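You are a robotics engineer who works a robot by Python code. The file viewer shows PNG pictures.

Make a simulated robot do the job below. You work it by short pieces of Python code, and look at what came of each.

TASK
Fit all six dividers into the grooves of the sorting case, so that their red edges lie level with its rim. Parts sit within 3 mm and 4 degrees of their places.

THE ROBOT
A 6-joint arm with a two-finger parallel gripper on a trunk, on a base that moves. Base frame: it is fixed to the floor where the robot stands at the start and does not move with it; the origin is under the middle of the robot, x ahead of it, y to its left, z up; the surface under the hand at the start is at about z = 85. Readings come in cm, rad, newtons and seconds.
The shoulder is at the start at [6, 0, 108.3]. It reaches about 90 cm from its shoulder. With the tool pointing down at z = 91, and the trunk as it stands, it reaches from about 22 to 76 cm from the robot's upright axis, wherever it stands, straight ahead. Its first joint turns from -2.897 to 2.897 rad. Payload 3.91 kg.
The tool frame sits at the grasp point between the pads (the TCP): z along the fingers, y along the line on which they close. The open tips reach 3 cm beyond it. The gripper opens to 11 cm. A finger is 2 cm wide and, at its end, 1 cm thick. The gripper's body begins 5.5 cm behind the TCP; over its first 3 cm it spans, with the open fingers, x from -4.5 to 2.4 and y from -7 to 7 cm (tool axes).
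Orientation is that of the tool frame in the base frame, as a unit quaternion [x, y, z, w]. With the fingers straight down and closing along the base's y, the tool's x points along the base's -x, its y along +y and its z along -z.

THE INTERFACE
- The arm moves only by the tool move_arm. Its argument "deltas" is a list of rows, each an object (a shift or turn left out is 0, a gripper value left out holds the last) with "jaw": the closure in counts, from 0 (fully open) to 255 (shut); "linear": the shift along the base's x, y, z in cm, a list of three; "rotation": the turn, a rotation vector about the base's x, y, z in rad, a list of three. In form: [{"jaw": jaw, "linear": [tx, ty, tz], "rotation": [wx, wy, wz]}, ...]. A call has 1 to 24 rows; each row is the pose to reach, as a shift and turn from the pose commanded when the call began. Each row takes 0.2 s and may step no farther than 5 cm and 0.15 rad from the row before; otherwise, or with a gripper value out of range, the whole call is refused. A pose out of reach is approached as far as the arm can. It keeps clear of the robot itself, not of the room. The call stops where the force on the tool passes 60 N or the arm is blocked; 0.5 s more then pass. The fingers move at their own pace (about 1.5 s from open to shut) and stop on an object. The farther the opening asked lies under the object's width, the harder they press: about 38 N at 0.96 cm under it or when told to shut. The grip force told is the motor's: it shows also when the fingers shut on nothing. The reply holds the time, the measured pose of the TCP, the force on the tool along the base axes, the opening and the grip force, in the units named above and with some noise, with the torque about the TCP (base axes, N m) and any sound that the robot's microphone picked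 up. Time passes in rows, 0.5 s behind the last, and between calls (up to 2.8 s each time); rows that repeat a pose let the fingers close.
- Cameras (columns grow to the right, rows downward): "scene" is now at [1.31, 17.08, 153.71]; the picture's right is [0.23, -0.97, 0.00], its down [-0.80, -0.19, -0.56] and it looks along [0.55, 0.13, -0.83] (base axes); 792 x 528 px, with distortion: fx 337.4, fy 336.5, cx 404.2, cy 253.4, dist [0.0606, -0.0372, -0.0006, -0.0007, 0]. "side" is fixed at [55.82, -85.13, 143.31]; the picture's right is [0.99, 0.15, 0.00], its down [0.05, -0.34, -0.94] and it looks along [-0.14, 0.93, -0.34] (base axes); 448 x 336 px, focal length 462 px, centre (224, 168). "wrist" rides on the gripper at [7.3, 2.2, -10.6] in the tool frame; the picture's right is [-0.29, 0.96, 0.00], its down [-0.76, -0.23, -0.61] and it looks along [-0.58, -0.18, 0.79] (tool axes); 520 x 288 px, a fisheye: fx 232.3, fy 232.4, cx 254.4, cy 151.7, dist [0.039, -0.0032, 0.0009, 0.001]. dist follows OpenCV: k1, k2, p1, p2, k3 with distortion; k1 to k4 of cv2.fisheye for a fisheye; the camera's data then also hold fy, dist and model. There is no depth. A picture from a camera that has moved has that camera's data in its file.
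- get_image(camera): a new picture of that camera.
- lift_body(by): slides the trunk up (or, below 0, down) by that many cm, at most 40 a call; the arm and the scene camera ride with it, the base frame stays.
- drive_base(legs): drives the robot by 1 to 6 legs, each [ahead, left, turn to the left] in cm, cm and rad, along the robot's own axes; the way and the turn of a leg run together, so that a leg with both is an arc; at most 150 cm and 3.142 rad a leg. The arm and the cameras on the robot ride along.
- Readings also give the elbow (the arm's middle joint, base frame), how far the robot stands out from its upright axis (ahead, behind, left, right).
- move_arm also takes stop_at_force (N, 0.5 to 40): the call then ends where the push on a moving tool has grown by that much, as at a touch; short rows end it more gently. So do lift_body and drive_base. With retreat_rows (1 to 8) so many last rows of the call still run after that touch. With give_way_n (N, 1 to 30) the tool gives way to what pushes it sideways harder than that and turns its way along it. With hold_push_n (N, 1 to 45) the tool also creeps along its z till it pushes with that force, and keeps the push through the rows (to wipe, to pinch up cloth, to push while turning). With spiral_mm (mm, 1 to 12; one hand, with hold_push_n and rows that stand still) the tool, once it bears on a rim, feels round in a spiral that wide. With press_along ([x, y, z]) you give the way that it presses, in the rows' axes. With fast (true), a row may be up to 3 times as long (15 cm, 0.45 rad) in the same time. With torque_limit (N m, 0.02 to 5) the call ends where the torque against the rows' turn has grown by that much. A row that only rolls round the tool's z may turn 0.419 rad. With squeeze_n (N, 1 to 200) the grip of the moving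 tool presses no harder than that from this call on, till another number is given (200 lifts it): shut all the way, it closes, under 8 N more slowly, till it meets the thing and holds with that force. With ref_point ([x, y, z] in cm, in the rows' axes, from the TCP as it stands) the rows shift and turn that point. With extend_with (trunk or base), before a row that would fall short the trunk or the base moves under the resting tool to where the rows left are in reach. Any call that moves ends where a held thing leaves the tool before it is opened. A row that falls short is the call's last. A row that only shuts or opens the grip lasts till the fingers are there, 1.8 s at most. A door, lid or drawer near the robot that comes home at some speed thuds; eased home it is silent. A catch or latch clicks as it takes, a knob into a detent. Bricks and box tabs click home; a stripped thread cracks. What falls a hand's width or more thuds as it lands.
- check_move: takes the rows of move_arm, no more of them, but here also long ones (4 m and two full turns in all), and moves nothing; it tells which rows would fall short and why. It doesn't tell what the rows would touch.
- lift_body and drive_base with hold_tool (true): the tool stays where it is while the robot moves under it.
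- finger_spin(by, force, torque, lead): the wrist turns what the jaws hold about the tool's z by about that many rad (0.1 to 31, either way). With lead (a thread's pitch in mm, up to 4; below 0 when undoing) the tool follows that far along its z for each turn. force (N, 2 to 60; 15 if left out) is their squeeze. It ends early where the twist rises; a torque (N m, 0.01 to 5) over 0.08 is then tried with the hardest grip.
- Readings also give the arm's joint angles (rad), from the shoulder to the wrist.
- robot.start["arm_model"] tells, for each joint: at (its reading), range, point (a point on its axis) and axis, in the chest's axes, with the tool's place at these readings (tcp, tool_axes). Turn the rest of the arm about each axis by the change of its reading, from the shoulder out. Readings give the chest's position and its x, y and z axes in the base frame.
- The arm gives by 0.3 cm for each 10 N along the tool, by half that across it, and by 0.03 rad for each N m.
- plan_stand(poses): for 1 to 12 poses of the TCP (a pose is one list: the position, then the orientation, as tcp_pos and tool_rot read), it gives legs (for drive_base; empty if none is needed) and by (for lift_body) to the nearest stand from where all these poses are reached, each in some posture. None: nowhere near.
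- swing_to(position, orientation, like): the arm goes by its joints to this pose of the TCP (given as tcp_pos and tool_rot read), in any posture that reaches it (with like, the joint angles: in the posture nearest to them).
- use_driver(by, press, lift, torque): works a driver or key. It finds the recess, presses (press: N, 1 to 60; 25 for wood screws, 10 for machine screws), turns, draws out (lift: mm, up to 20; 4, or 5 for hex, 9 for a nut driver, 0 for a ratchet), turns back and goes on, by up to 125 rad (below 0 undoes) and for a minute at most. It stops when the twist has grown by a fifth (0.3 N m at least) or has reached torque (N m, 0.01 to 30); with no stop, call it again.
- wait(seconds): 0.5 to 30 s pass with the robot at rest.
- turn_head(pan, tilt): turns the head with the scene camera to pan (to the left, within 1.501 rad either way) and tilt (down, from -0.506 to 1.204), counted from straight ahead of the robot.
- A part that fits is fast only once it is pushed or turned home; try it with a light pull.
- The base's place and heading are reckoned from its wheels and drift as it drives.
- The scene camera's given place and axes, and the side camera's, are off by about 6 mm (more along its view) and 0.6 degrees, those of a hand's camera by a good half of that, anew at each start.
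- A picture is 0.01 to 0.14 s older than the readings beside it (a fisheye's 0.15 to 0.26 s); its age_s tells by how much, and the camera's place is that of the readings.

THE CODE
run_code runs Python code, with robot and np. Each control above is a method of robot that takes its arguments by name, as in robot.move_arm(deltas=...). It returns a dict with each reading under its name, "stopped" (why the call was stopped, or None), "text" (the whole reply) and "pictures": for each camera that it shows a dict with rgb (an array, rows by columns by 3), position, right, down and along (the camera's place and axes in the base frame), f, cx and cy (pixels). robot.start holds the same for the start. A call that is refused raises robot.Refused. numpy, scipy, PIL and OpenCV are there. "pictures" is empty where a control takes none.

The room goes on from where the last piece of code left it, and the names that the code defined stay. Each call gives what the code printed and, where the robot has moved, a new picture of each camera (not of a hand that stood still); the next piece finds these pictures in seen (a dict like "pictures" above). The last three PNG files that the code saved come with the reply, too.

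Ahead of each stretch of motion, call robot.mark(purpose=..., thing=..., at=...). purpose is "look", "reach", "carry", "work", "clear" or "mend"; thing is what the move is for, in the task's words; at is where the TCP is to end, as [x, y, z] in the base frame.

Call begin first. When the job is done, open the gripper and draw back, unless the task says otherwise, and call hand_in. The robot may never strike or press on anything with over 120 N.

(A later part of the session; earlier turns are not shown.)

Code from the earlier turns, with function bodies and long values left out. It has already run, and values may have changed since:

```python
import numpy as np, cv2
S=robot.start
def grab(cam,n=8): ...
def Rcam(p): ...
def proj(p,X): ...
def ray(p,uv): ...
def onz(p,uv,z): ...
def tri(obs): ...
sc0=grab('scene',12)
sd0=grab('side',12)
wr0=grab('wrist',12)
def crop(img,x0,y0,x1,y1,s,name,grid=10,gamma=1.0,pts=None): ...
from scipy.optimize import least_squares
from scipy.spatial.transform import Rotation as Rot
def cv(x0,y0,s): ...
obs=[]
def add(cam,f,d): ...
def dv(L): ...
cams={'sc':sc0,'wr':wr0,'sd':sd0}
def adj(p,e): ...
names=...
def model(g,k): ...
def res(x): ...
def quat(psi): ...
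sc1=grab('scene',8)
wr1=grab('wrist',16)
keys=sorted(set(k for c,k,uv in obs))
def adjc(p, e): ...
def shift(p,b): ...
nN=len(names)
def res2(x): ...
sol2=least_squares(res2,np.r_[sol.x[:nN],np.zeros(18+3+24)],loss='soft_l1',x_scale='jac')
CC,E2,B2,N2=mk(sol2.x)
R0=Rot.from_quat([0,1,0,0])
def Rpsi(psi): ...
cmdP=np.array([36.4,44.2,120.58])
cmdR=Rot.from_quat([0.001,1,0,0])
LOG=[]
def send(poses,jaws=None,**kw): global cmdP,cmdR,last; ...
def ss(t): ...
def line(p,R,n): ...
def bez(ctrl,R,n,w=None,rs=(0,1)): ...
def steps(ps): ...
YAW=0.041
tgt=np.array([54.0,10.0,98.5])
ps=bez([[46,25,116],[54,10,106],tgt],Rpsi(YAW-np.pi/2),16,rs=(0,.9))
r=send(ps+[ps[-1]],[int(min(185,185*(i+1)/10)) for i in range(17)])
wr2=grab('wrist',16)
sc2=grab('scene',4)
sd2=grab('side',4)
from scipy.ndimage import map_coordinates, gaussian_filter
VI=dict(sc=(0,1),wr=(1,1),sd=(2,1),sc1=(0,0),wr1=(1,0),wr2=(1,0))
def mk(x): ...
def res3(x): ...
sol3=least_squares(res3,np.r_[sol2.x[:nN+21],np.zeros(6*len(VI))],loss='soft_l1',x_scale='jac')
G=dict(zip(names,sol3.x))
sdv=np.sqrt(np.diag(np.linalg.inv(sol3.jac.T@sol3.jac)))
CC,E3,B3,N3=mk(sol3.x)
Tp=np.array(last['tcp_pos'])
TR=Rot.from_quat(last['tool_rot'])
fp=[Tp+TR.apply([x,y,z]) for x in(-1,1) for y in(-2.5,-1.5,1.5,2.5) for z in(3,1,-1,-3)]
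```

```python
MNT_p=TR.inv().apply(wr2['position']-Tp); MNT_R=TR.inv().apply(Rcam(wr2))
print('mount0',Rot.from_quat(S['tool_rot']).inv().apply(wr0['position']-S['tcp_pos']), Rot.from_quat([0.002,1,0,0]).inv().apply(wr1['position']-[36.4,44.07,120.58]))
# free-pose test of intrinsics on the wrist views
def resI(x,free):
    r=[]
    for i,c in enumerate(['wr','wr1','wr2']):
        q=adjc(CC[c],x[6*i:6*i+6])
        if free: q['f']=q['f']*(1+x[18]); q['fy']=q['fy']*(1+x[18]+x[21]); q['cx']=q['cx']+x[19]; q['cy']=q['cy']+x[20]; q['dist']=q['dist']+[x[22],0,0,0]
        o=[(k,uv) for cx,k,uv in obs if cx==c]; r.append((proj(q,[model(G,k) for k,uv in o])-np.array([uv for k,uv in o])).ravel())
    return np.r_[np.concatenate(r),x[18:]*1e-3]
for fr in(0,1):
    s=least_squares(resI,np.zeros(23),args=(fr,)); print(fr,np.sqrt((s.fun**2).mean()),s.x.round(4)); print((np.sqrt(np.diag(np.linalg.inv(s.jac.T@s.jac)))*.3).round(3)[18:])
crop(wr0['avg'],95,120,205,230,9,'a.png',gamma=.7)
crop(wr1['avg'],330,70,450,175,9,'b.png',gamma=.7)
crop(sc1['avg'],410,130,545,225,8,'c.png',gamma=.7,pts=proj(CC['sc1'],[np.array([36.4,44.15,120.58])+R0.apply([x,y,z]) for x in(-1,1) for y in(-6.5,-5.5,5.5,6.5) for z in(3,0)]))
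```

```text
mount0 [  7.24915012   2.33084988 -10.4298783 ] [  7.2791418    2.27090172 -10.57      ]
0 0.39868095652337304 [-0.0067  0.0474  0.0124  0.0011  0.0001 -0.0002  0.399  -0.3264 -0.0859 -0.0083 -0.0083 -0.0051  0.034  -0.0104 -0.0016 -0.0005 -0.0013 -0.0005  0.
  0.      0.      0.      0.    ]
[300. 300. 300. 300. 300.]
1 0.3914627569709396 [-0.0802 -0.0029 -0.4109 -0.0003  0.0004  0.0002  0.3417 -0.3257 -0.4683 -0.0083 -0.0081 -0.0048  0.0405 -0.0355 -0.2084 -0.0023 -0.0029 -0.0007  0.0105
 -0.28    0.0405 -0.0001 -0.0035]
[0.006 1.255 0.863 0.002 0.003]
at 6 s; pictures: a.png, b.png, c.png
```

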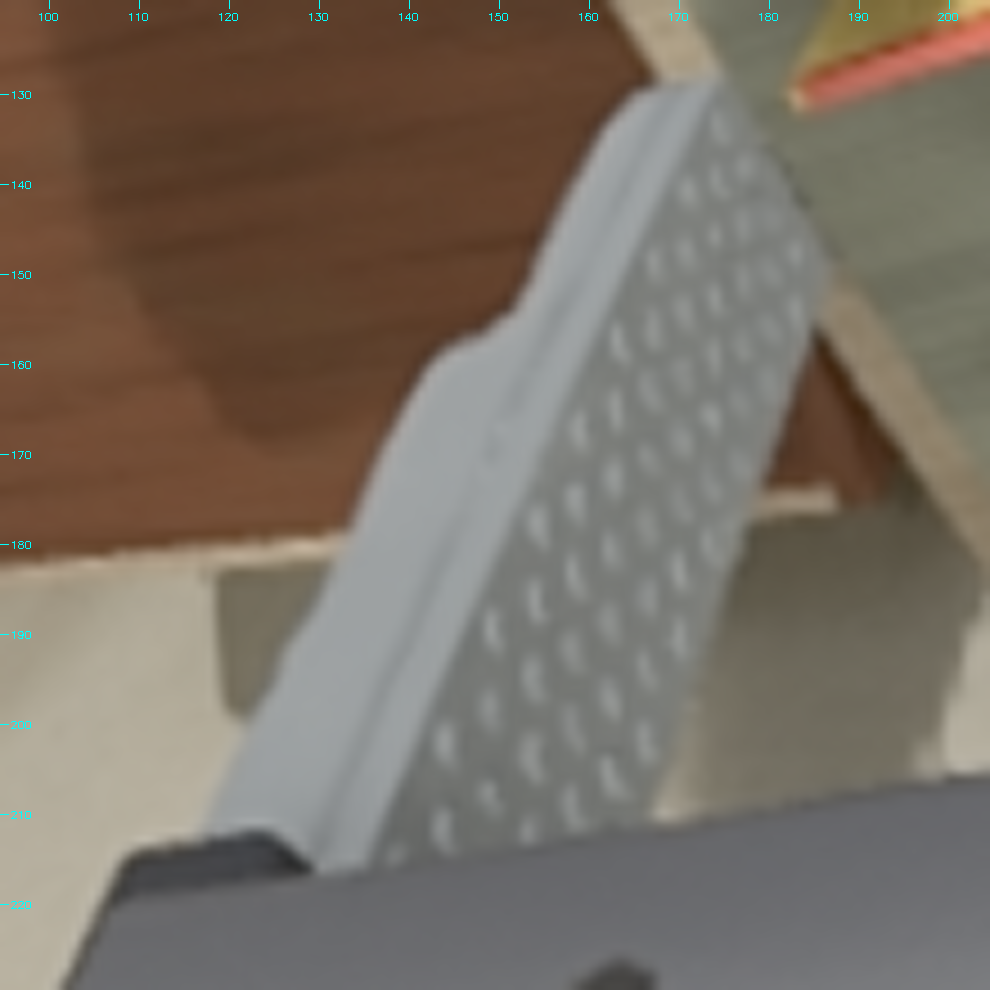

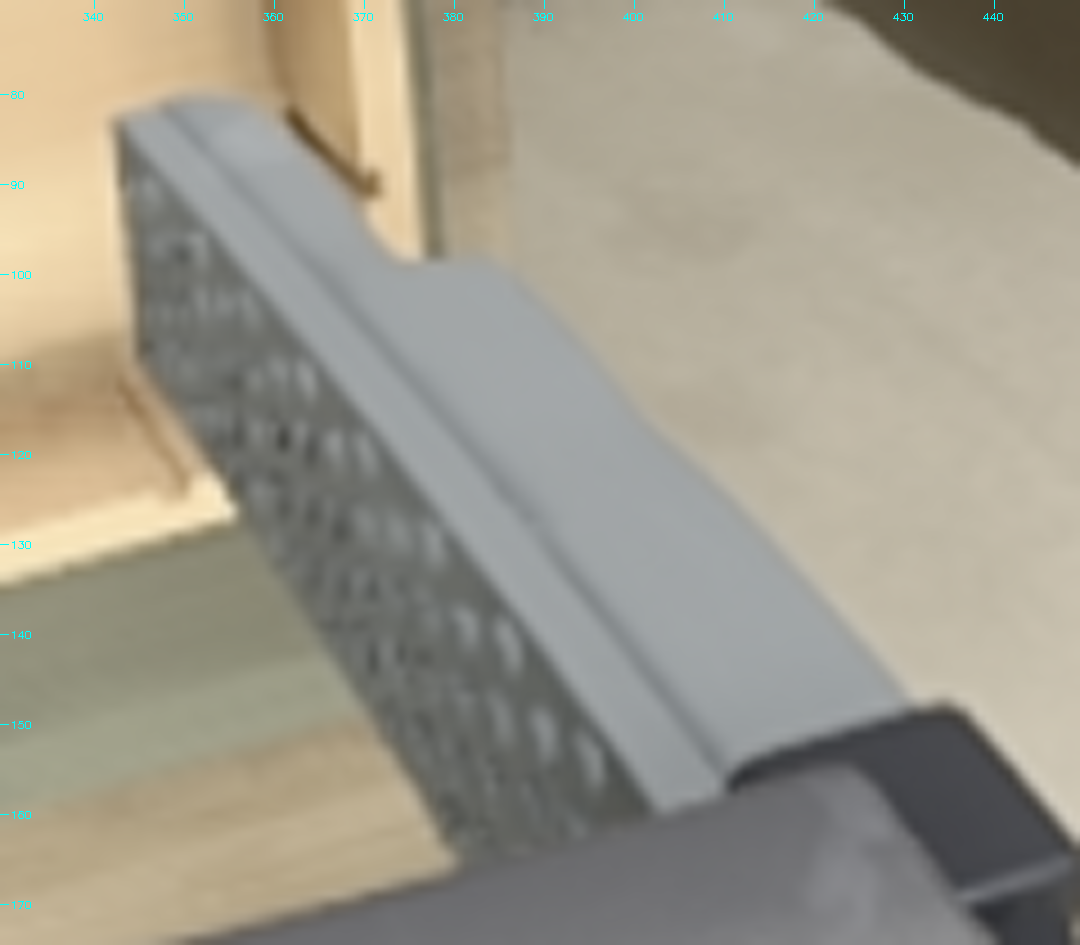

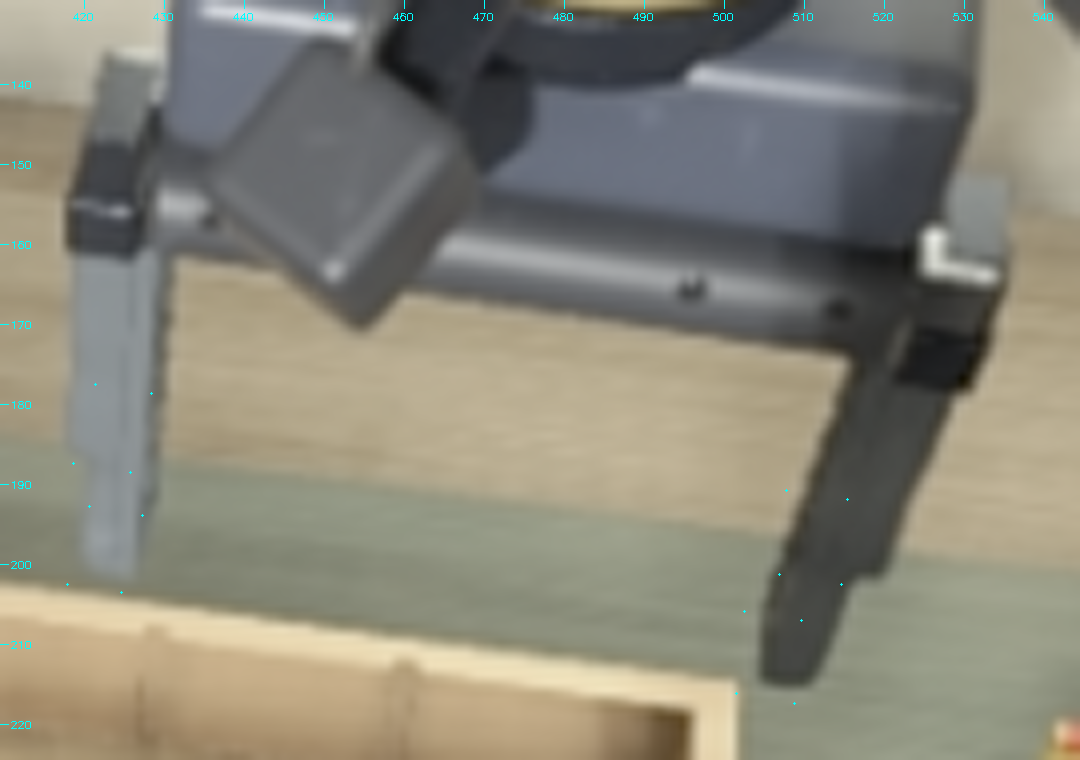

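```python
GN=['one','hx','hy','w','H','r1','r2','r3','c1','c2','c3','Ll','Ls','th','hr','de','ds','gw','gd','Hd','sw','fx','fz']
g0=dict(one=1,hx=10,hy=13.5,w=1.2,H=6.1,r1=-6,r2=-1.5,r3=4,c1=8.5,c2=2.5,c3=-5,Ll=27.7,Ls=20.7,th=.6,hr=.4,de=.15,ds=.5,gw=.45,gd=.45,Hd=5,sw=.35,fx=1,fz=3)
U={k:np.eye(len(GN))[i] for i,k in enumerate(GN)}; O=U['one']; Z=0*O
gv=np.array([g0[k] for k in GN],float)
def seg(a,b,kind,step,m=0.08):
    a=np.array(a);b=np.array(b); L=np.linalg.norm((b-a)@gv); n=max(1,int(round((L-2*m)/step)))
    return [(a+(b-a)*((m+(L-2*m)*(i+.5)/n)/L),(b-a)@gv/L,kind) for i in range(n)]
SL={1:'BTT',2:'BBT',3:'BBB',4:'TTT',5:'BBT',6:'BTT'}
def dts(i): return ([U['c1'],U['c2'],U['c3']],U['Ll']) if i%2 else ([-U['r1'],-U['r2'],-U['r3']],U['Ls'])
def div_samples(i,side,body=False):
    # local: x across, y along (to the small end), z up from the top
    ts,L=dts(i); b=[L/2-U['de']]+[v for t in ts for v in(t+U['ds'],t-U['ds'])]+[-L/2+U['de']]; h=U['th']/2; out=[]
    for k in range(4):
        a,c=b[2*k],b[2*k+1]
        out+=seg([-side*h,a,Z],[-side*h,c,Z],'red',.5,.3)+seg([side*h,a,-U['hr']],[side*h,c,-U['hr']],'red',.5,.3)
        for t in(a,c): out+=seg([-h,t,Z],[h,t,Z],'red',.1,.15)
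    return out
def case_samples():
    out=[];hx,hy,w=U['hx'],U['hy'],U['w'];gw,gd=U['gw'],U['gd']
    for s in(-1,1):
        out+=seg([s*(hx+w),-hy-w,Z],[s*(hx+w),hy+w,Z],'col',.7,.4)+seg([-hx-w,s*(hy+w),Z],[hx+w,s*(hy+w),Z],'col',.7,.4)
        out+=seg([s*(hx+w),-hy-w,-U['H']],[s*(hx+w),-3*O,-U['H']],'col',1,.4)+seg([s*(hx+w),3*O,-U['H']],[s*(hx+w),hy+w,-U['H']],'col',1,.4)
        out+=seg([-hx-w,s*(hy+w),-U['H']],[-3*O,s*(hy+w),-U['H']],'col',1,.4)+seg([3*O,s*(hy+w),-U['H']],[hx+w,s*(hy+w),-U['H']],'col',1,.4)
        cs=[hy,U['c1'],U['c2'],U['c3'],-hy]; rs=[-hx,U['r1'],U['r2'],U['r3'],hx]
        for k in range(4): out+=seg([s*hx,cs[k],Z],[s*hx,cs[k+1],Z],'col',.6,.9)+seg([rs[k],s*hy,Z],[rs[k+1],s*hy,Z],'col',.6,.9)
        for k in(1,2,3):
            for e in(-1,1):
                out+=seg([s*hx,cs[k]+e*gw,Z],[s*(hx+gd),cs[k]+e*gw,Z],'notch',.08,.14)+seg([rs[k]+e*gw,s*hy,Z],[rs[k]+e*gw,s*(hy+gd),Z],'notch',.08,.14)
            out+=seg([s*(hx+gd),cs[k]-gw,Z],[s*(hx+gd),cs[k]+gw,Z],'notch',.2,.25)+seg([rs[k]-gw,s*(hy+gd),Z],[rs[k]+gw,s*(hy+gd),Z],'notch',.2,.25)
    return out
def T_(v): return Rot.from_rotvec(v[3:6]).as_matrix(),np.array(v[:3])
def boxes(objs,gv):
    g=dict(zip(GN,gv)); B=[]
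    for k,(R,p) in objs.items():
        if k=='case':
            a,b,w,H=g['hx'],g['hy'],g['w'],g['H']
            for lo,hi in(([a,-b-w,-H],[a+w,b+w,0]),([-a-w,-b-w,-H],[-a,b+w,0]),([-a,b,-H],[a,b+w,0]),([-a,-b-w,-H],[a,-b,0]),([-a-w,-b-w,-H],[a+w,b+w,-5])): B.append((k,R,p,np.array(lo),np.array(hi)))
        else:
            L=g['Ll'] if k%2 else g['Ls']; B.append((k,R,p,np.array([-g['th']/2,-L/2,-g['Hd']]),np.array([g['th']/2,L/2,0])))
    return B
def visible(C,X,B,own):
    ok=np.ones(len(X),bool)
    for k,R,p,lo,hi in B:
        m=-.02 if k==own else .15
        o=(C-p)@R; d=(X-C)@R; d=np.where(np.abs(d)<1e-9,1e-9,d)
        t1=(lo-m-o)/d; t2=(hi+m-o)/d; tn=np.minimum(t1,t2).max(1); tf=np.maximum(t1,t2).min(1)
        ok&=~((tn<tf)&(tn<1)&(tf>0))
    return ok
def detect(cam,objs,gv,rng=2.,mask=None,only=None,notch=True):
    img=cam['avg']; B=boxes(objs,gv); out={}; Hh,Ww=img.shape[:2]
    for k,(R,p) in objs.items():
        if only is not None and k not in only: continue
        sm=case_samples() if k=='case' else div_samples(k,1 if ((cam['position']-p)@R)[0]>0 else -1)
        A=np.array([s[0] for s in sm]); D=np.array([s[1] for s in sm])@R.T; kind=np.array([s[2] for s in sm])
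        X=(A@gv)@R.T+p; uv=proj(cam,X); t=proj(cam,X+.02*D)-uv; scale=np.linalg.norm(t,axis=1)/.02; t/=np.linalg.norm(t,axis=1)[:,None]; n=np.c_[-t[:,1],t[:,0]]
        ok=visible(cam['position'],X,B,k)&(uv[:,0]>3)&(uv[:,0]<Ww-4)&(uv[:,1]>3)&(uv[:,1]<Hh-4)&(((X-cam['position'])@cam['along'])>1)
        ok&=(kind!='notch')|((scale>6)&notch)
        if mask is not None: ok&=mask[np.clip(uv[:,1].round().astype(int),0,Hh-1),np.clip(uv[:,0].round().astype(int),0,Ww-1)]
        s=np.arange(-rng-1.5,rng+1.51,.25); idx=np.where(ok)[0]
        if not len(idx): continue
        pr=0
        for o in(-.7,0,.7):
            Q=uv[idx,None]+n[idx,None]*s[None,:,None]+o*t[idx,None]
            pr=pr+np.stack([map_coordinates(img[...,c],[Q[...,1],Q[...,0]],order=3,mode='nearest') for c in range(3)],-1)/3
        dp=pr[:,6:]-pr[:,:-6]; sc=s[3:-3]; keep=[];pos=[]
        for j,i in enumerate(idx):
            m=np.abs(dp[j,:,0]-dp[j,:,1]) if kind[i]=='red' else np.linalg.norm(dp[j],axis=1)
            a=np.argmax(m)
            if a<2 or a>len(m)-3 or m[a]<(14 if kind[i]=='red' else 22): continue
            off=.5*(m[a-1]-m[a+1])/(m[a-1]-2*m[a]+m[a+1]); keep.append(i); pos.append(uv[i]+n[i]*(sc[a]+.25*off))
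        if keep: out[k]=dict(A=A[keep],n=n[keep],uv=np.array(pos),kind=kind[keep])
    return out
def eres(cam,T,d,gv): return ((proj(cam,(d['A']@gv)@T[0].T+T[1])-d['uv'])*d['n']).sum(1)
def setpose(cam,Rc,p):
    q=dict(cam); q['position']=np.array(p); q['right'],q['down'],q['along']=Rc.T; return q
def orth(M): U_,_,Vt=np.linalg.svd(M); return U_@Vt
MP=np.array([7.28,2.25,-10.58]); MR=orth(MNT_R.T)
def wcam(cam,TRm,Tp,m): return setpose(cam,TRm@MR@Rot.from_rotvec(m[3:6]).as_matrix(),Tp+TRm@(MP+m[:3]))
# finger observations in the wrist picture: (sx, y, z or None for a point on the edge line), pixel
f1=cv(95,120,9);f2=cv(330,70,9);f3=cv(180,80,7)
FO=[((1,-5.5,'tip'),f1(718,74)),((-1,-5.5,'tip'),f1(832,268)),((1,5.5,'tip'),f2(112,122)),((-1,5.5,'tip'),f2(136,355)),((1,-1.5,'tip'),f3(355,220)),((-1,-1.5,'tip'),f3(425,385)),((1,1.5,'tip'),f3(697,125)),
    ((1,-5.5,None),f1(366,868)),((-1,-5.5,None),f1(652,815)),((1,5.5,None),f2(662,812)),((-1,5.5,None),f2(460,860)),((-1,-1.5,None),f3(388,830)),((1,1.5,None),f3(822,745))]
def fres(m,gv):
    c=wcam(wr2,np.eye(3),np.zeros(3),m); fx,fz=gv[GN.index('fx')],gv[GN.index('fz')]; r=[]
    for (sx,y,z),uv in FO:
        if z: r+=list(proj(c,[sx*fx,y,fz])[0]-uv)
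        else:
            d=ray(c,uv)[0]; nn=np.cross(np.array([sx*fx,y,0])-c['position'],[0,0,1]); r.append(232*d@nn/np.linalg.norm(nn))
    return np.array(r)
def ff(x):
    g=gv.copy(); g[-2:]=x[6:8]; return np.r_[fres(x[:6],g)/.4,x[:6]/([.3]*3+[.006]*3),(x[6]-1)/.05,(x[7]-3)/.1]
s=least_squares(ff,np.r_[np.zeros(6),1,3]); print(s.x.round(4),np.sqrt(np.diag(np.linalg.inv(s.jac.T@s.jac))).round(4),(s.fun*.4).round(1))
M=s.x[:6].copy()
def wmask(opening,m):
    mk_=np.zeros((288,520),np.uint8); c=wcam(wr2,np.eye(3),np.zeros(3),m)
    cv2.fillPoly(mk_,[np.array([(107,219),(180,209),(250,197),(340,177),(424,154),(461,203),(456,214),(500,288),(82,288),(88,262)])],1)
    for s_ in(-1,1):
        for z0,z1,t in((3,.4,1.),(.6,-5.5,1.5)):
            q=proj(c,[[x,s_*(opening/2+y),z] for x in(-1.05,1.05) for y in(0,t) for z in(z0,(z0+z1)/2,z1)]); cv2.fillConvexPoly(mk_,cv2.convexHull(q.round().astype(np.int32)),1)
    yy,xx=np.mgrid[:288,:520]; mk_[np.hypot(xx-254.4,yy-151.7)>268]=1
    return cv2.dilate(mk_,np.ones((9,9),np.uint8))==0
```

```text
[-0.3427 -0.5234  0.7521 -0.0067  0.0079  0.0026  0.9322  2.9164] [0.0302 0.0274 0.1034 0.003  0.0022 0.0016 0.009  0.095 ] [ 0.5 -0.1 -0.1 -0.2  0.  -0.5  0.1  0.1  0.5 -0.1  0.2  0.3 -1.   0.6  0.2  0.6 -0.1 -0.1 -1.   0.4 -0.5 -0.7  1.  -0.4  0.5  0.2 -0.5 -0.3]
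at 6 s; pictures: none, as the robot has not moved
```

```python
import time
from collections import OrderedDict
V=OrderedDict(); PRI={}
def var(n,v,mu=None,sd=None):
    V[n]=np.array(v,float)
    if sd is not None: PRI[n]=(np.array(v if mu is None else mu,float),np.array(sd,float))
gsd=dict(one=1e-5,hx=.5,hy=.5,w=.2,H=.3,r1=.5,r2=.5,r3=.5,c1=.5,c2=.5,c3=.5,Ll=1,Ls=1,th=.2,hr=.2,de=.01,ds=.2,gw=.1,gd=.1,Hd=.01,sw=.01,fx=.05,fz=.08)
var('g',gv,sd=[gsd[k] for k in GN]); var('M',M,np.zeros(6),[.4]*3+[.006]*3)
var('Esc',E3[0],np.zeros(6),[.4,.4,1]+[.008]*3); var('Esd',E3[2],np.zeros(6),[.4,.4,1]+[.008]*3); var('B',B3,np.zeros(3),[1,1,.02])
var('K',[0,0,0],sd=[.01,.01,.01])
var('case',[G['cx'],G['cy'],G['zr'],G['yaw']]); var('zd',[G['zd']])
for i in range(1,7): var(i,[G['dx%d'%i],G['dy%d'%i],G['da%d'%i]+(np.pi if i==5 else 0)])
def objT(k,V):
    if k=='case': c=V[k]; return T_([c[0],c[1],c[2],0,0,c[3]])
    d=V[k]; return T_([d[0],d[1],V['zd'][0],0,0,d[2]])
def toolfrom(cam,r=None):
    R=orth(Rcam(cam).T)@MR.T; p=cam['position']-R@MP
    if r is not None: p=(p+np.array(r['tcp_pos']))/2; R=orth(R+Rot.from_quat(r['tool_rot']).as_matrix())
    return R,p
VW=OrderedDict()
def addview(n,cam,typ,old=False,r=None,sd=(.07,.0015),objs=None,opening=11):
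    VW[n]=dict(cam=cam,typ=typ,old=old,objs=objs or ['case',1,2,3,4,5,6],opening=opening,det={})
    if typ=='w': VW[n]['T']=toolfrom(cam,r)
    var('n_'+n,np.zeros(6),sd=[sd[0]]*3+[sd[1]]*3)
def vtool(n,V):
    R,p=VW[n]['T']; e=V['n_'+n]; return Rot.from_rotvec(e[3:]).as_matrix()@R,p+e[:3]
def kf(q,k): q['fy']=q.get('fy',q['f'])*(1+k); q['f']=q['f']*(1+k); return q
def vcam(n,V):
    v=VW[n]
    if v['typ']=='w': q=kf(wcam(v['cam'],*vtool(n,V),V['M']),V['K'][0])
    else: q=kf(adjc(adjc(v['cam'],V['E'+v['typ']]),V['n_'+n]),V['K'][1 if v['typ']=='sc' else 2])
    return shift(q,V['B']) if v['old'] else q
addview('sc',sc0,'sc',True); addview('wr',wr0,'w',True,S); addview('sd',sd0,'sd',True); addview('sc1',sc2,'sc',objs=['case',3,4,5,6]); addview('wr1',wr1,'w',sd=(.2,.004),objs=['case',1,2,3]); addview('wr2',wr2,'w',r=last,opening=3,objs=[1,2,3,4,5,6])
def fres(m,gv,k=0):
    c=kf(wcam(wr2,np.eye(3),np.zeros(3),m),k); fx,fz=gv[GN.index('fx')],gv[GN.index('fz')]; r=[]
    for (sx,y,z),uv in FO:
        if z: r+=list(proj(c,[sx*fx,y,fz])[0]-uv)
        else:
            d=ray(c,uv)[0]; nn=np.cross(np.array([sx*fx,y,0])-c['position'],[0,0,1]); r.append(232*d@nn/np.linalg.norm(nn))
    return np.array(r)
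# fingertips seen by the fixed cameras: (view, tool view, tool point, pixel)
FX=[('sd','wr2',(-.93,-1.98,0),cv(240,160,11)(281,703)),('sd','wr2',(-.93,1.98,0),cv(240,160,11)(483,706)),('sc','wr',(.93,5.98,0),cv(410,130,8)(110,576)),('sc','wr',(.93,-5.98,0),cv(410,130,8)(786,686)),('sc1','wr2',(.93,1.5,0),cv(600,190,11)(192,498))]
def allres(V):
    r=[]
    for n,v in VW.items():
        c=vcam(n,V)
        for k,d in v['det'].items(): r.append(eres(c,objT(k,V),d,V['g'])/.7)
    r.append(fres(V['M'],V['g'],V['K'][0])/.5)
    for a,b,X,uv in FX:
        R,p=vtool(b,V); Xw=R@(np.array(X)+[0,0,V['g'][-1]])+p
        if VW[b]['old']: Xw=Rot.from_rotvec([0,0,V['B'][2]]).apply(Xw)+[*V['B'][:2],0]
        r.append((proj(vcam(a,V),Xw)[0]-uv)/.6)
    n1=sum(map(len,r)); r=np.concatenate(r); r=np.sign(r)*np.sqrt(2*.5*np.log1p(r*r/1.0))
    return np.r_[r,np.concatenate([(V[n]-mu)/sd for n,(mu,sd) in PRI.items()])]
def solve(free=None,nfev=8):
    free=free or list(V); sz=np.cumsum([0]+[len(V[n]) for n in free])
    def un(x):
        W=dict(V); W.update({n:x[sz[i]:sz[i+1]] for i,n in enumerate(free)}); return W
    s=least_squares(lambda x:allres(un(x)),np.concatenate([V[n] for n in free]),x_scale='jac',max_nfev=nfev)
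    V.update(un(s.x)); sd=np.sqrt(np.diag(np.linalg.pinv(s.jac.T@s.jac)))
    return {n:sd[sz[i]:sz[i+1]] for i,n in enumerate(free)}
def redetect(ns=None,rng=1.5,cc=None):
    for n in ns or VW:
        v=VW[n]; c=vcam(n,V) if cc is None else dict(cc[n],avg=v['cam']['avg'])
        v['det']=detect(c,{k:objT(k,V) for k in v['objs']},V['g'],rng,v.get('mask',wmask(v['opening'],V['M']) if v['typ']=='w' else None))
def report():
    for n,v in VW.items():
        c=vcam(n,V); print(n,V['n_'+n].round(4),{k:(len(d['A']),float(np.median(np.abs(eres(c,objT(k,V),d,V['g']))).round(2))) for k,d in v['det'].items()})
for k in('hx','hy','w','r1','r2','r3','c1','c2','c3','Ll','Ls'): V['g'][GN.index(k)]=G[k]
t0=time.time(); redetect(rng=2,cc=CC); print(time.time()-t0); SD=solve(); redetect(); SD=solve(); print(time.time()-t0)
report(); print(dict(zip(GN,V['g'].round(3).tolist())))
for n in ['M','K','Esc','Esd','B','case','zd',1,2,3,4,5,6]: print(n,V[n].round(4),SD[n].round(4))
crop(wr2['avg'],0,0,440,220,3,'a.png',grid=20,pts=np.concatenate([d['uv'] for d in VW['wr2']['det'].values()]))
crop(wr1['avg'],185,0,385,165,6,'b.png',pts=VW['wr1']['det']['case']['uv'])
```

```text
1.5434417724609375
9.184371709823608
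sc [-0.0161 -0.0008  0.0101  0.0003 -0.0003 -0.0005] {'case': (278, 0.07), 1: (112, 0.13), 2: (84, 0.16), 3: (112, 0.15), 4: (84, 0.16), 5: (95, 0.18), 6: (68, 0.08)}
wr [ 0.0008 -0.0222 -0.0003 -0.0006 -0.0009  0.0002] {'case': (180, 0.08), 1: (112, 0.06), 2: (84, 0.06), 3: (111, 0.06), 4: (84, 0.1), 5: (112, 0.09), 6: (84, 0.06)}
sd [-0.0034 -0.0028  0.0046 -0.      0.0003  0.0003] {'case': (259, 0.12), 1: (110, 0.08), 2: (78, 0.07), 3: (103, 0.16), 4: (78, 0.15), 5: (100, 0.07), 6: (80, 0.09)}
sc1 [ 0.0186 -0.0028 -0.0063 -0.0002  0.0002  0.0005] {'case': (276, 0.09), 3: (87, 0.13), 4: (83, 0.22), 5: (79, 0.15), 6: (67, 0.1)}
wr1 [-0.0121  0.3798 -0.0349 -0.0009  0.0005  0.0015] {'case': (261, 0.07), 1: (112, 0.12), 2: (84, 0.07), 3: (85, 0.09)}
wr2 [-0.0007 -0.0279  0.0046  0.0002  0.0003  0.0003] {1: (94, 0.12), 2: (83, 0.08), 3: (47, 0.17), 4: (66, 0.1), 5: (61, 0.21), 6: (41, 0.11)}
{'one': 1.0, 'hx': 9.909, 'hy': 13.401, 'w': 1.212, 'H': 6.131, 'r1': -5.957, 'r2': -1.488, 'r3': 3.965, 'c1': 8.429, 'c2': 2.482, 'c3': -4.949, 'Ll': 27.404, 'Ls': 20.401, 'th': 0.653, 'hr': 0.487, 'de': 0.15, 'ds': 0.542, 'gw': 0.373, 'gd': 0.414, 'Hd': 5.0, 'sw': 0.35, 'fx': 0.937, 'fz': 2.966}
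M [-0.3612 -0.4408  0.8455 -0.0091  0.0029  0.0015] [0.0298 0.0263 0.0877 0.0014 0.0017 0.0018]
K [-0.0008 -0.0079  0.0057] [0.002  0.0056 0.0049]
Esc [ 0.0821 -0.1193  0.7762  0.003  -0.004  -0.0011] [0.1402 0.137  0.418  0.0019 0.0019 0.002 ]
Esd [-0.1092 -0.0919  0.9552 -0.0001  0.0092  0.0096] [0.2322 0.1592 0.5809 0.0018 0.0025 0.0022]
B [-0.1596 -0.037  -0.0054] [0.1008 0.112  0.0015]
case [46.3429 48.6637 93.1309  0.0406] [0.0962 0.1014 0.1171 0.0023]
zd [92.0043] [0.1142]
1 [36.0031 10.4853  0.0403] [0.0739 0.079  0.0024]
2 [41.9512 10.7203  0.0391] [0.067  0.0753 0.0026]
3 [47.9101 10.968   0.0407] [0.0637 0.0746 0.0025]
4 [53.862  11.1977  0.0404] [0.0648 0.0755 0.0026]
5 [59.8438 11.4491  3.1832] [0.0708 0.0795 0.0025]
6 [65.7769 11.6809  0.0436] [0.0813 0.0846 0.0031]
at 6 s; pictures: a.png, b.png
```

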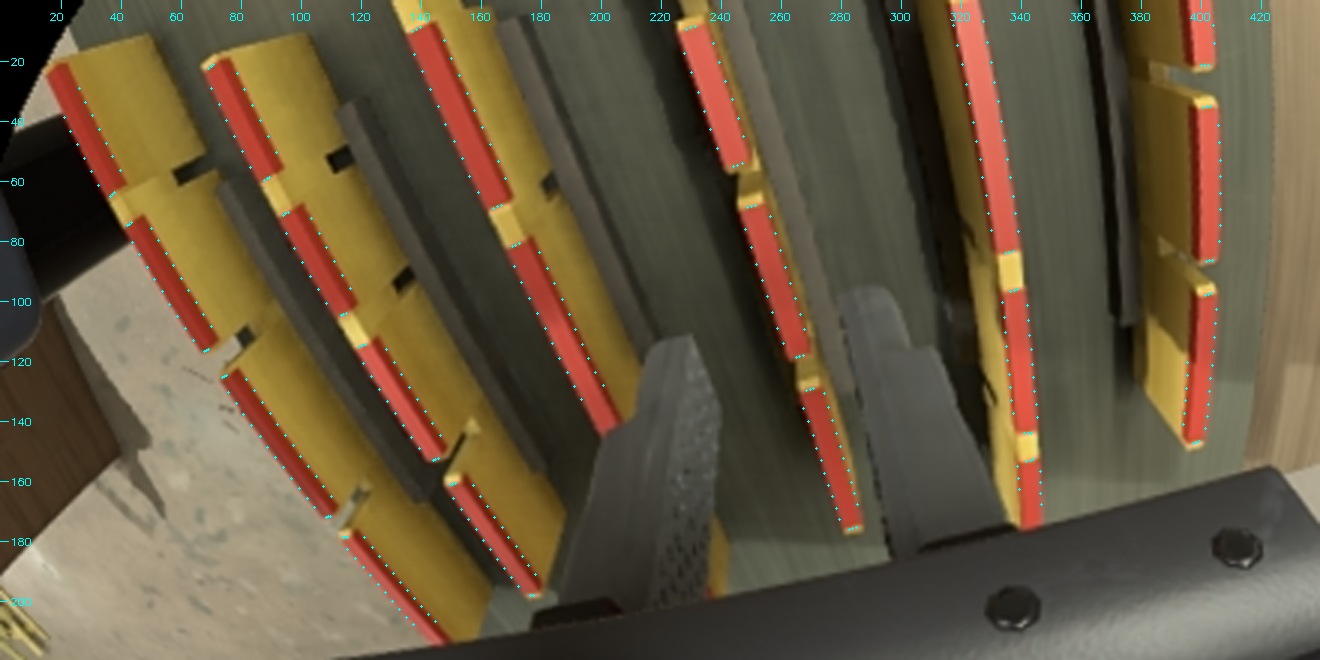

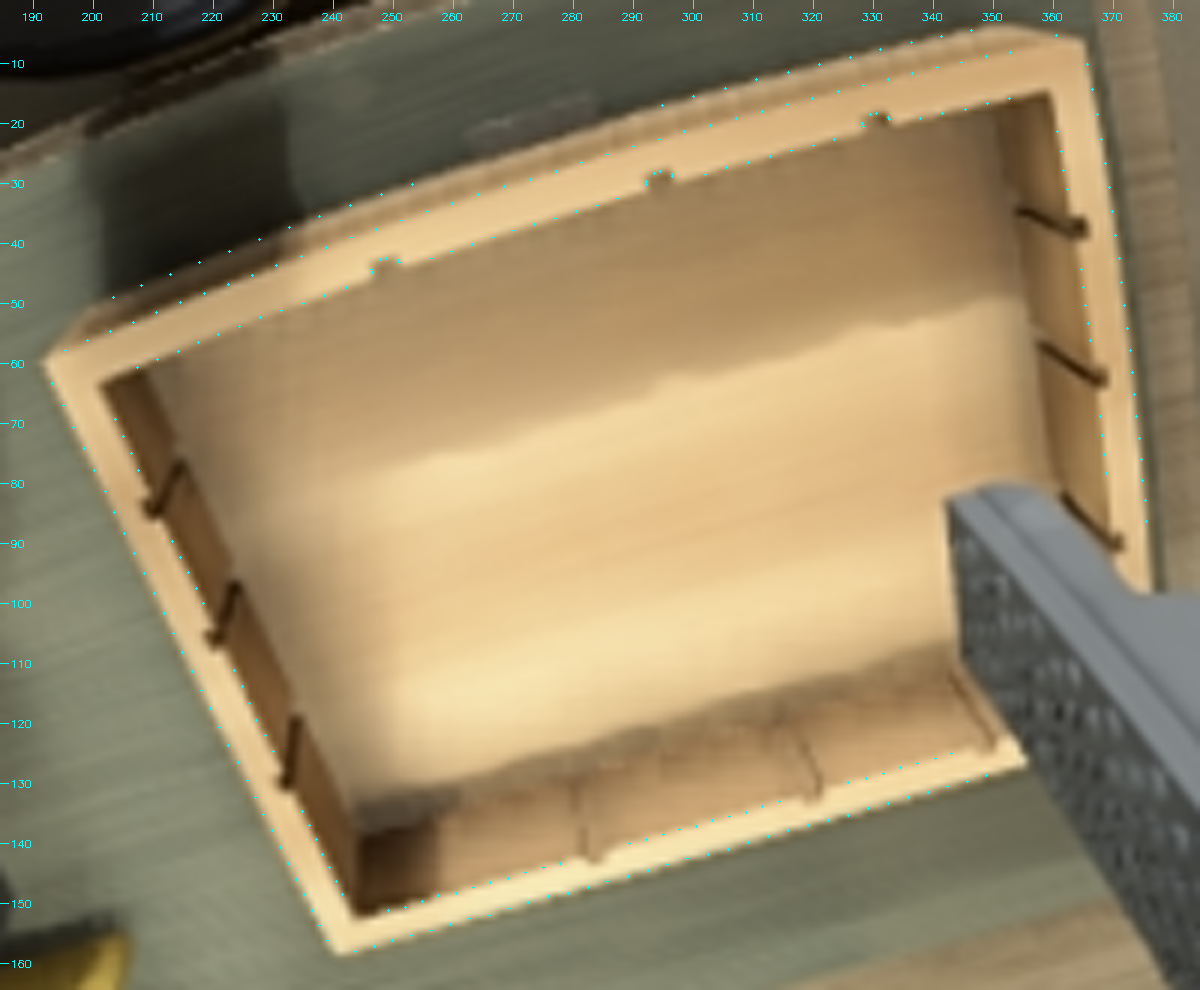

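```python
for k in('hx','hy','r1','r2','r3','c1','c2','c3'): PRI['g'][1][GN.index(k)]=.02
SD=solve(); print(dict(zip(GN,V['g'].round(3).tolist())))
for n in ['M','K','case','zd',1,2,3,4,5,6]: print(n,V[n].round(4))
Rt,pt=vtool('wr2',V); print(pt,(Rot.from_matrix(Rt)*cmdR.inv()).as_rotvec())
cmdP=cmdP+np.array([-.15,0,0])   # my estimate of the commanded pose, corrected by the readings
def gpoint(i,t):
    R,p=objT(i,V); return p+R@[0,t,0]
gp=gpoint(4,-.8); tgt=cmdP+(gp-pt); print(gp,tgt)
robot.mark(purpose='reach',thing='divider (short, three top slots)',at=[float(v) for v in tgt])
ps=line(tgt,cmdR,5)
r=send(ps+[ps[-1]]*2,[185,190,195,200,205,255,255])
wr3=grab('wrist',16)
crop(wr3['avg'],0,0,520,230,3,'a.png',grid=20,gamma=.8)
```

```text
{'one': 1.0, 'hx': 9.984, 'hy': 13.499, 'w': 1.218, 'H': 6.174, 'r1': -5.998, 'r2': -1.499, 'r3': 3.995, 'c1': 8.49, 'c2': 2.499, 'c3': -4.99, 'Ll': 27.581, 'Ls': 20.536, 'th': 0.657, 'hr': 0.489, 'de': 0.15, 'ds': 0.546, 'gw': 0.375, 'gd': 0.414, 'Hd': 5.0, 'sw': 0.35, 'fx': 0.94, 'fz': 2.966}
M [-0.3673 -0.4367  0.8553 -0.0095  0.0027  0.0022]
K [-0.0024 -0.0093  0.0035]
case [46.3619 48.8496 92.9949  0.0401]
zd [91.8633]
1 [35.9189 10.4234  0.0393]
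2 [41.9074 10.6536  0.0381]
3 [47.9065 10.8955  0.0398]
4 [53.8979 11.1222  0.0397]
5 [59.9216 11.3697  3.1824]
6 [65.8987 11.6002  0.043 ]
[53.86911824  9.99212665 98.54609347] [ 0.00324103 -0.0026982  -0.00119236]
[53.92963296 10.32286868 91.86332361] [53.91051472 10.33074203 91.81723014]
t 8.5 stop None cmd [53.91 10.33 91.82] err [ 0.2  -0.02 -0.01] rerr [-0.0029  0.0056  0.0014] F [0.2, 0.4, 0.1] T [-0.04, 0.02, 0.02] open 0.54 38.6
at 9 s; pictures: scene, wrist, side, a.png
```

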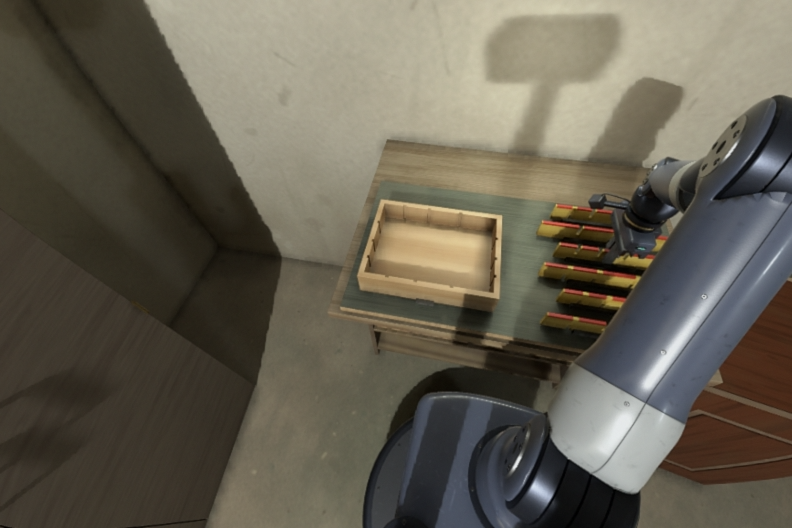

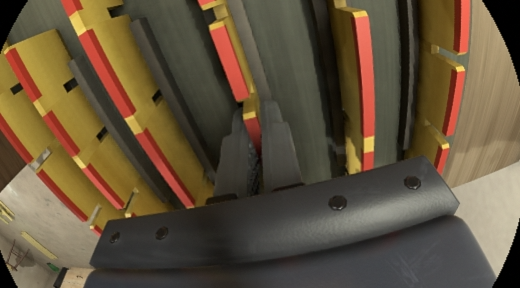

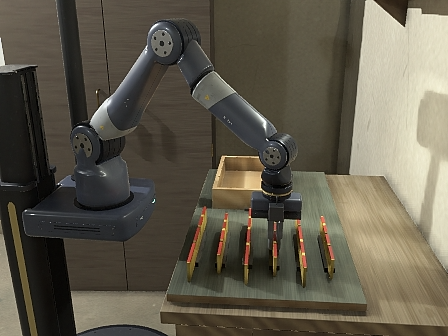

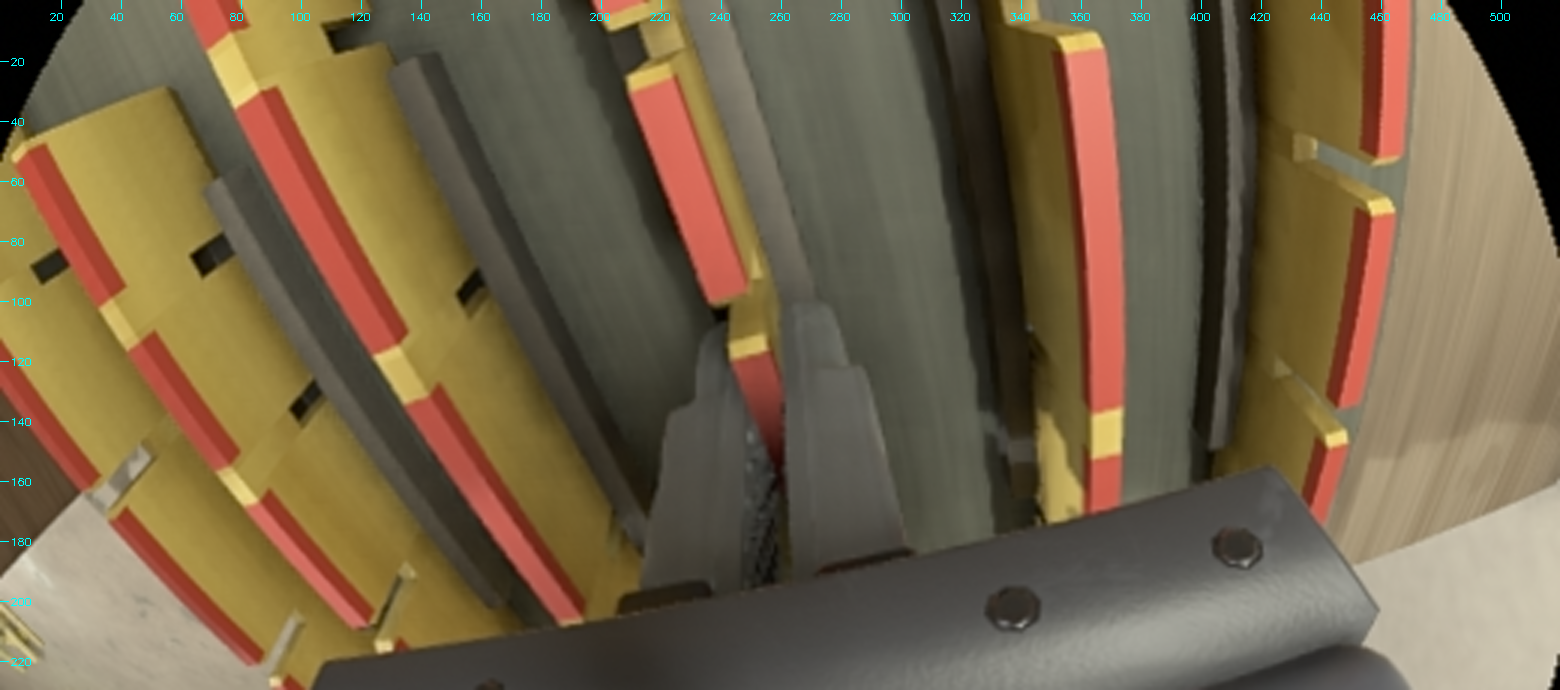

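```python
addview('wr3',wr3,'w',r=last,opening=.54,objs=[1,2,3,5,6])
redetect(['wr3'],4); solve(['n_wr3']); redetect(['wr3'],1.5); SD=solve(); report()
for n in ['M','K','case','zd',4]: print(n,V[n].round(4))
Rt,pt=vtool('wr3',V); print(pt,pt-cmdP,(Rot.from_matrix(Rt)*cmdR.inv()).as_rotvec())
def fitobj(cam,k,T,sd,mask,others={},rngs=(3,1.5),piv=None):
    # refine the pose of one thing in one picture; sd in its own axes
    R,p=T; x=np.zeros(6); sd=np.array(sd,float)
    def TT(x): return R@Rot.from_rotvec(x[3:]).as_matrix(),p+R@x[:3]
    for rng in rngs:
        d=detect(cam,{**others,k:TT(x)},V['g'],rng,mask,only=[k])[k]
        def f(x):
            r=eres(cam,TT(x),d,V['g'])/.5; return np.r_[np.sign(r)*np.sqrt(2*np.log1p(r*r/2)),x/sd]
        s=least_squares(f,x,x_scale=sd); x=s.x
    print(' fit',k,len(d['A']),'med',np.median(np.abs(eres(cam,TT(x),d,V['g']))).round(2),'x',x.round(4),'sd',np.sqrt(np.diag(np.linalg.inv(s.jac.T@s.jac))).round(4))
    return TT(x),d
def inv(T): return T[0].T,-T[0].T@T[1]
def mul(A,B): return A[0]@B[0],A[0]@B[1]+A[1]
T4,d=fitobj(vcam('wr3',V),4,objT(4,V),[.1,.1,.03,.002,.01,.01],wmask(.54,V['M']))
HT=mul(inv((Rt,pt)),T4); print(HT[0].round(4),HT[1].round(3))
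```

```text
sc [ 0.0073 -0.0073  0.0287  0.0004  0.0001 -0.0004] {'case': (278, 0.08), 1: (112, 0.13), 2: (84, 0.17), 3: (112, 0.15), 4: (84, 0.17), 5: (95, 0.18), 6: (68, 0.07)}
wr [-0.0204 -0.0006  0.0269 -0.0007 -0.001   0.0003] {'case': (180, 0.08), 1: (112, 0.06), 2: (84, 0.06), 3: (111, 0.06), 4: (84, 0.09), 5: (112, 0.09), 6: (84, 0.06)}
sd [-0.0038 -0.0004  0.0025 -0.      0.0003  0.0003] {'case': (259, 0.12), 1: (110, 0.08), 2: (78, 0.07), 3: (103, 0.16), 4: (78, 0.15), 5: (100, 0.08), 6: (80, 0.09)}
sc1 [-0.0087  0.0054 -0.0264 -0.0003 -0.0003  0.0004] {'case': (276, 0.09), 3: (87, 0.13), 4: (83, 0.22), 5: (79, 0.17), 6: (67, 0.11)}
wr1 [-0.084   0.5183  0.0256 -0.001   0.0009  0.0016] {'case': (261, 0.06), 1: (112, 0.12), 2: (84, 0.07), 3: (85, 0.09)}
wr2 [ 0.0848 -0.0832 -0.0962  0.0005  0.0007  0.0005] {1: (94, 0.11), 2: (83, 0.07), 3: (47, 0.16), 4: (66, 0.09), 5: (61, 0.18), 6: (41, 0.09)}
wr3 [-0.0525  0.0162  0.0674 -0.0003 -0.0007 -0.0005] {1: (50, 0.1), 2: (55, 0.06), 3: (55, 0.06), 5: (22, 0.11), 6: (44, 0.09)}
M [-0.3469 -0.4403  0.8293 -0.0095  0.0031  0.0025]
K [-0.0007 -0.0082  0.0031]
case [46.4    48.8366 92.9397  0.0401]
zd [91.8032]
4 [53.943  11.1065  0.0398]
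[54.04665828 10.41048103 91.90214241] [0.13614356 0.079739   0.08491227] [-0.00404194  0.00355885 -0.00051555]
 fit 4 20 med 0.3 x [ 0.0384 -0.0139 -0.0001 -0.0001  0.0055 -0.0017] sd [0.0273 0.0088 0.0246 0.002  0.0097 0.0067]
[[-0.0024  1.     -0.0038]
 [ 1.      0.0024  0.0018]
 [ 0.0018 -0.0038 -1.    ]] [ 0.686 -0.037  0.097]
at 9 s; pictures: none, as the robot has not moved
```

```python
def gg(k): return V['g'][GN.index(k)]
PL={4:('c1',),6:('c2',),2:('c3',),1:('r1',),5:('r2',),3:('r3',)}
def seatT(i,dz=0):
    k=PL[i][0]; loc=T_([0,gg(k),dz,0,0,np.pi/2]) if k[0]=='c' else T_([gg(k),0,dz,0,0,0])
    return mul(objT('case',V),loc)
def squareH(H):
    # the pads fix the side offset and two of the turns
    s=np.sign(H[0][0,1]); a=H[0][2,1]; y=np.array([s*np.sqrt(1-a*a),0,a]); x=np.array([0,s,0.]); return np.c_[x,y,np.cross(x,y)],np.array([H[1][0],0,H[1][2]])
HT=squareH(HT); print(HT)
from scipy.interpolate import PchipInterpolator
def carry(p,R,w=None,nl=4,n=15,up=6.8,top=103.5):
    p=np.array(p); p0=cmdP.copy(); Rs=cmdR
    if w is None: w=(R*cmdR.inv()).as_rotvec()
    out=[(p0+[0,0,up*f],Rs) for f in (np.arange(1,nl+1)/nl)**1.7]
    a=p0+[0,0,up]; C=[a,np.r_[a[:2],top],np.r_[p[:2],top],p]
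    for i in range(1,n+1):
        u=i/n; t=u+.35*u*u*(1-u); q=(1-t)**3*C[0]+3*t*(1-t)**2*C[1]+3*t*t*(1-t)*C[2]+t**3*C[3]
        v=min(1,u/.94); v=.55*ss(v)+.45*v
        out.append((q,Rot.from_rotvec(w*v)*Rs if i<n else R))
    return out
TT=mul(seatT(4,6.0),inv(HT)); print(TT[1])
ps=carry(TT[1],Rot.from_matrix(TT[0])); print(steps(ps)); print(np.array([p for p,R in ps]).round(1))
robot.mark(purpose='carry',thing='divider (short, three top slots)',at=[float(v) for v in TT[1]-[0,0,6]])
r=send(ps+[ps[-1]])
wr4=grab('wrist',16); sc4=grab('scene',4); sd4=grab('side',4)
crop(wr4['avg'],0,0,520,230,3,'a.png',grid=20,gamma=.8)
crop(sc4['avg'],340,170,520,320,6,'b.png')
```

```text
(array([[ 0.        ,  0.99999268, -0.00382619],
       [ 1.        ,  0.        ,  0.        ],
       [ 0.        , -0.00382619, -0.99999268]]), array([0.68610668, 0.        , 0.09653083]))
[46.74487261 57.34774467 99.03880743]
(np.float64(5.23), 0.141)
[[ 53.9  10.3  92.5]
 [ 53.9  10.3  93.9]
 [ 53.9  10.3  96. ]
 [ 53.9  10.3  98.6]
 [ 53.8  11.   99.5]
 [ 53.5  12.8 100.4]
 [ 53.1  15.7 101.1]
 [ 52.5  19.6 101.6]
 [ 51.8  24.2 102. ]
 [ 51.   29.2 102.2]
 [ 50.2  34.4 102.3]
 [ 49.5  39.4 102.3]
 [ 48.8  44.1 102.1]
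 [ 48.1  48.3 101.7]
 [ 47.6  51.7 101.3]
 [ 47.2  54.3 100.8]
 [ 46.9  56.1 100.2]
 [ 46.8  57.1  99.6]
 [ 46.7  57.3  99. ]]
Traceback (most recent call last):
  File "code17", line 25, in <module>
    r=send(ps+[ps[-1]])
  File "code9", line 13, in send
    r=robot.move_arm(deltas=rows,**kw); last=r
Refused: row 10 steps farther than a row can; nothing moved
at 9 s; pictures: scene, wrist, side
```

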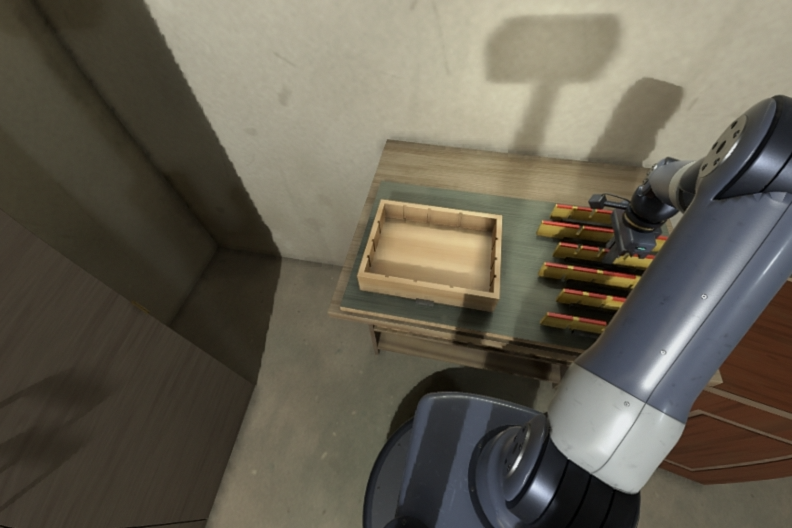

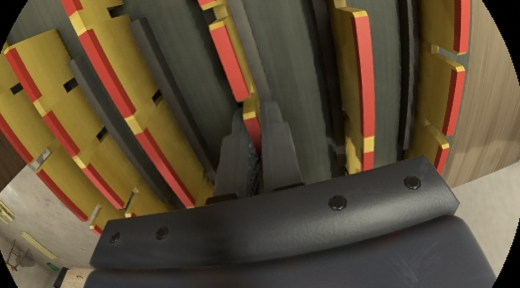

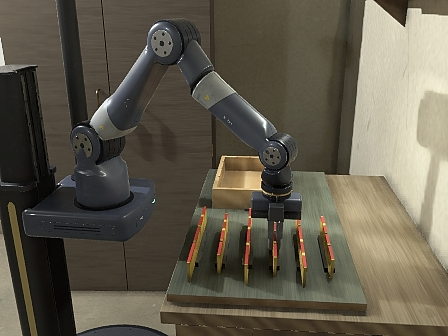

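```python
ps=carry(TT[1],Rot.from_matrix(TT[0]),n=17); print(steps(ps))
r=send(ps+[ps[-1]])
wr4=grab('wrist',16); sc4=grab('scene',4); sd4=grab('side',4)
crop(wr4['avg'],0,0,520,230,3,'a.png',grid=20,gamma=.8)
crop(sc4['avg'],340,170,520,320,6,'b.png')
```

```text
(np.float64(4.62), 0.125)
t 13.8 stop None cmd [46.74 57.35 99.04] err [ 0.04 -0.14  0.11] rerr [-0.0001  0.0018 -0.0041] F [-0.1, 0.8, 1.0] T [0.01, 0.01, 0.02] open 0.54 38.1
at 14 s; pictures: scene, wrist, side, a.png, b.png
```

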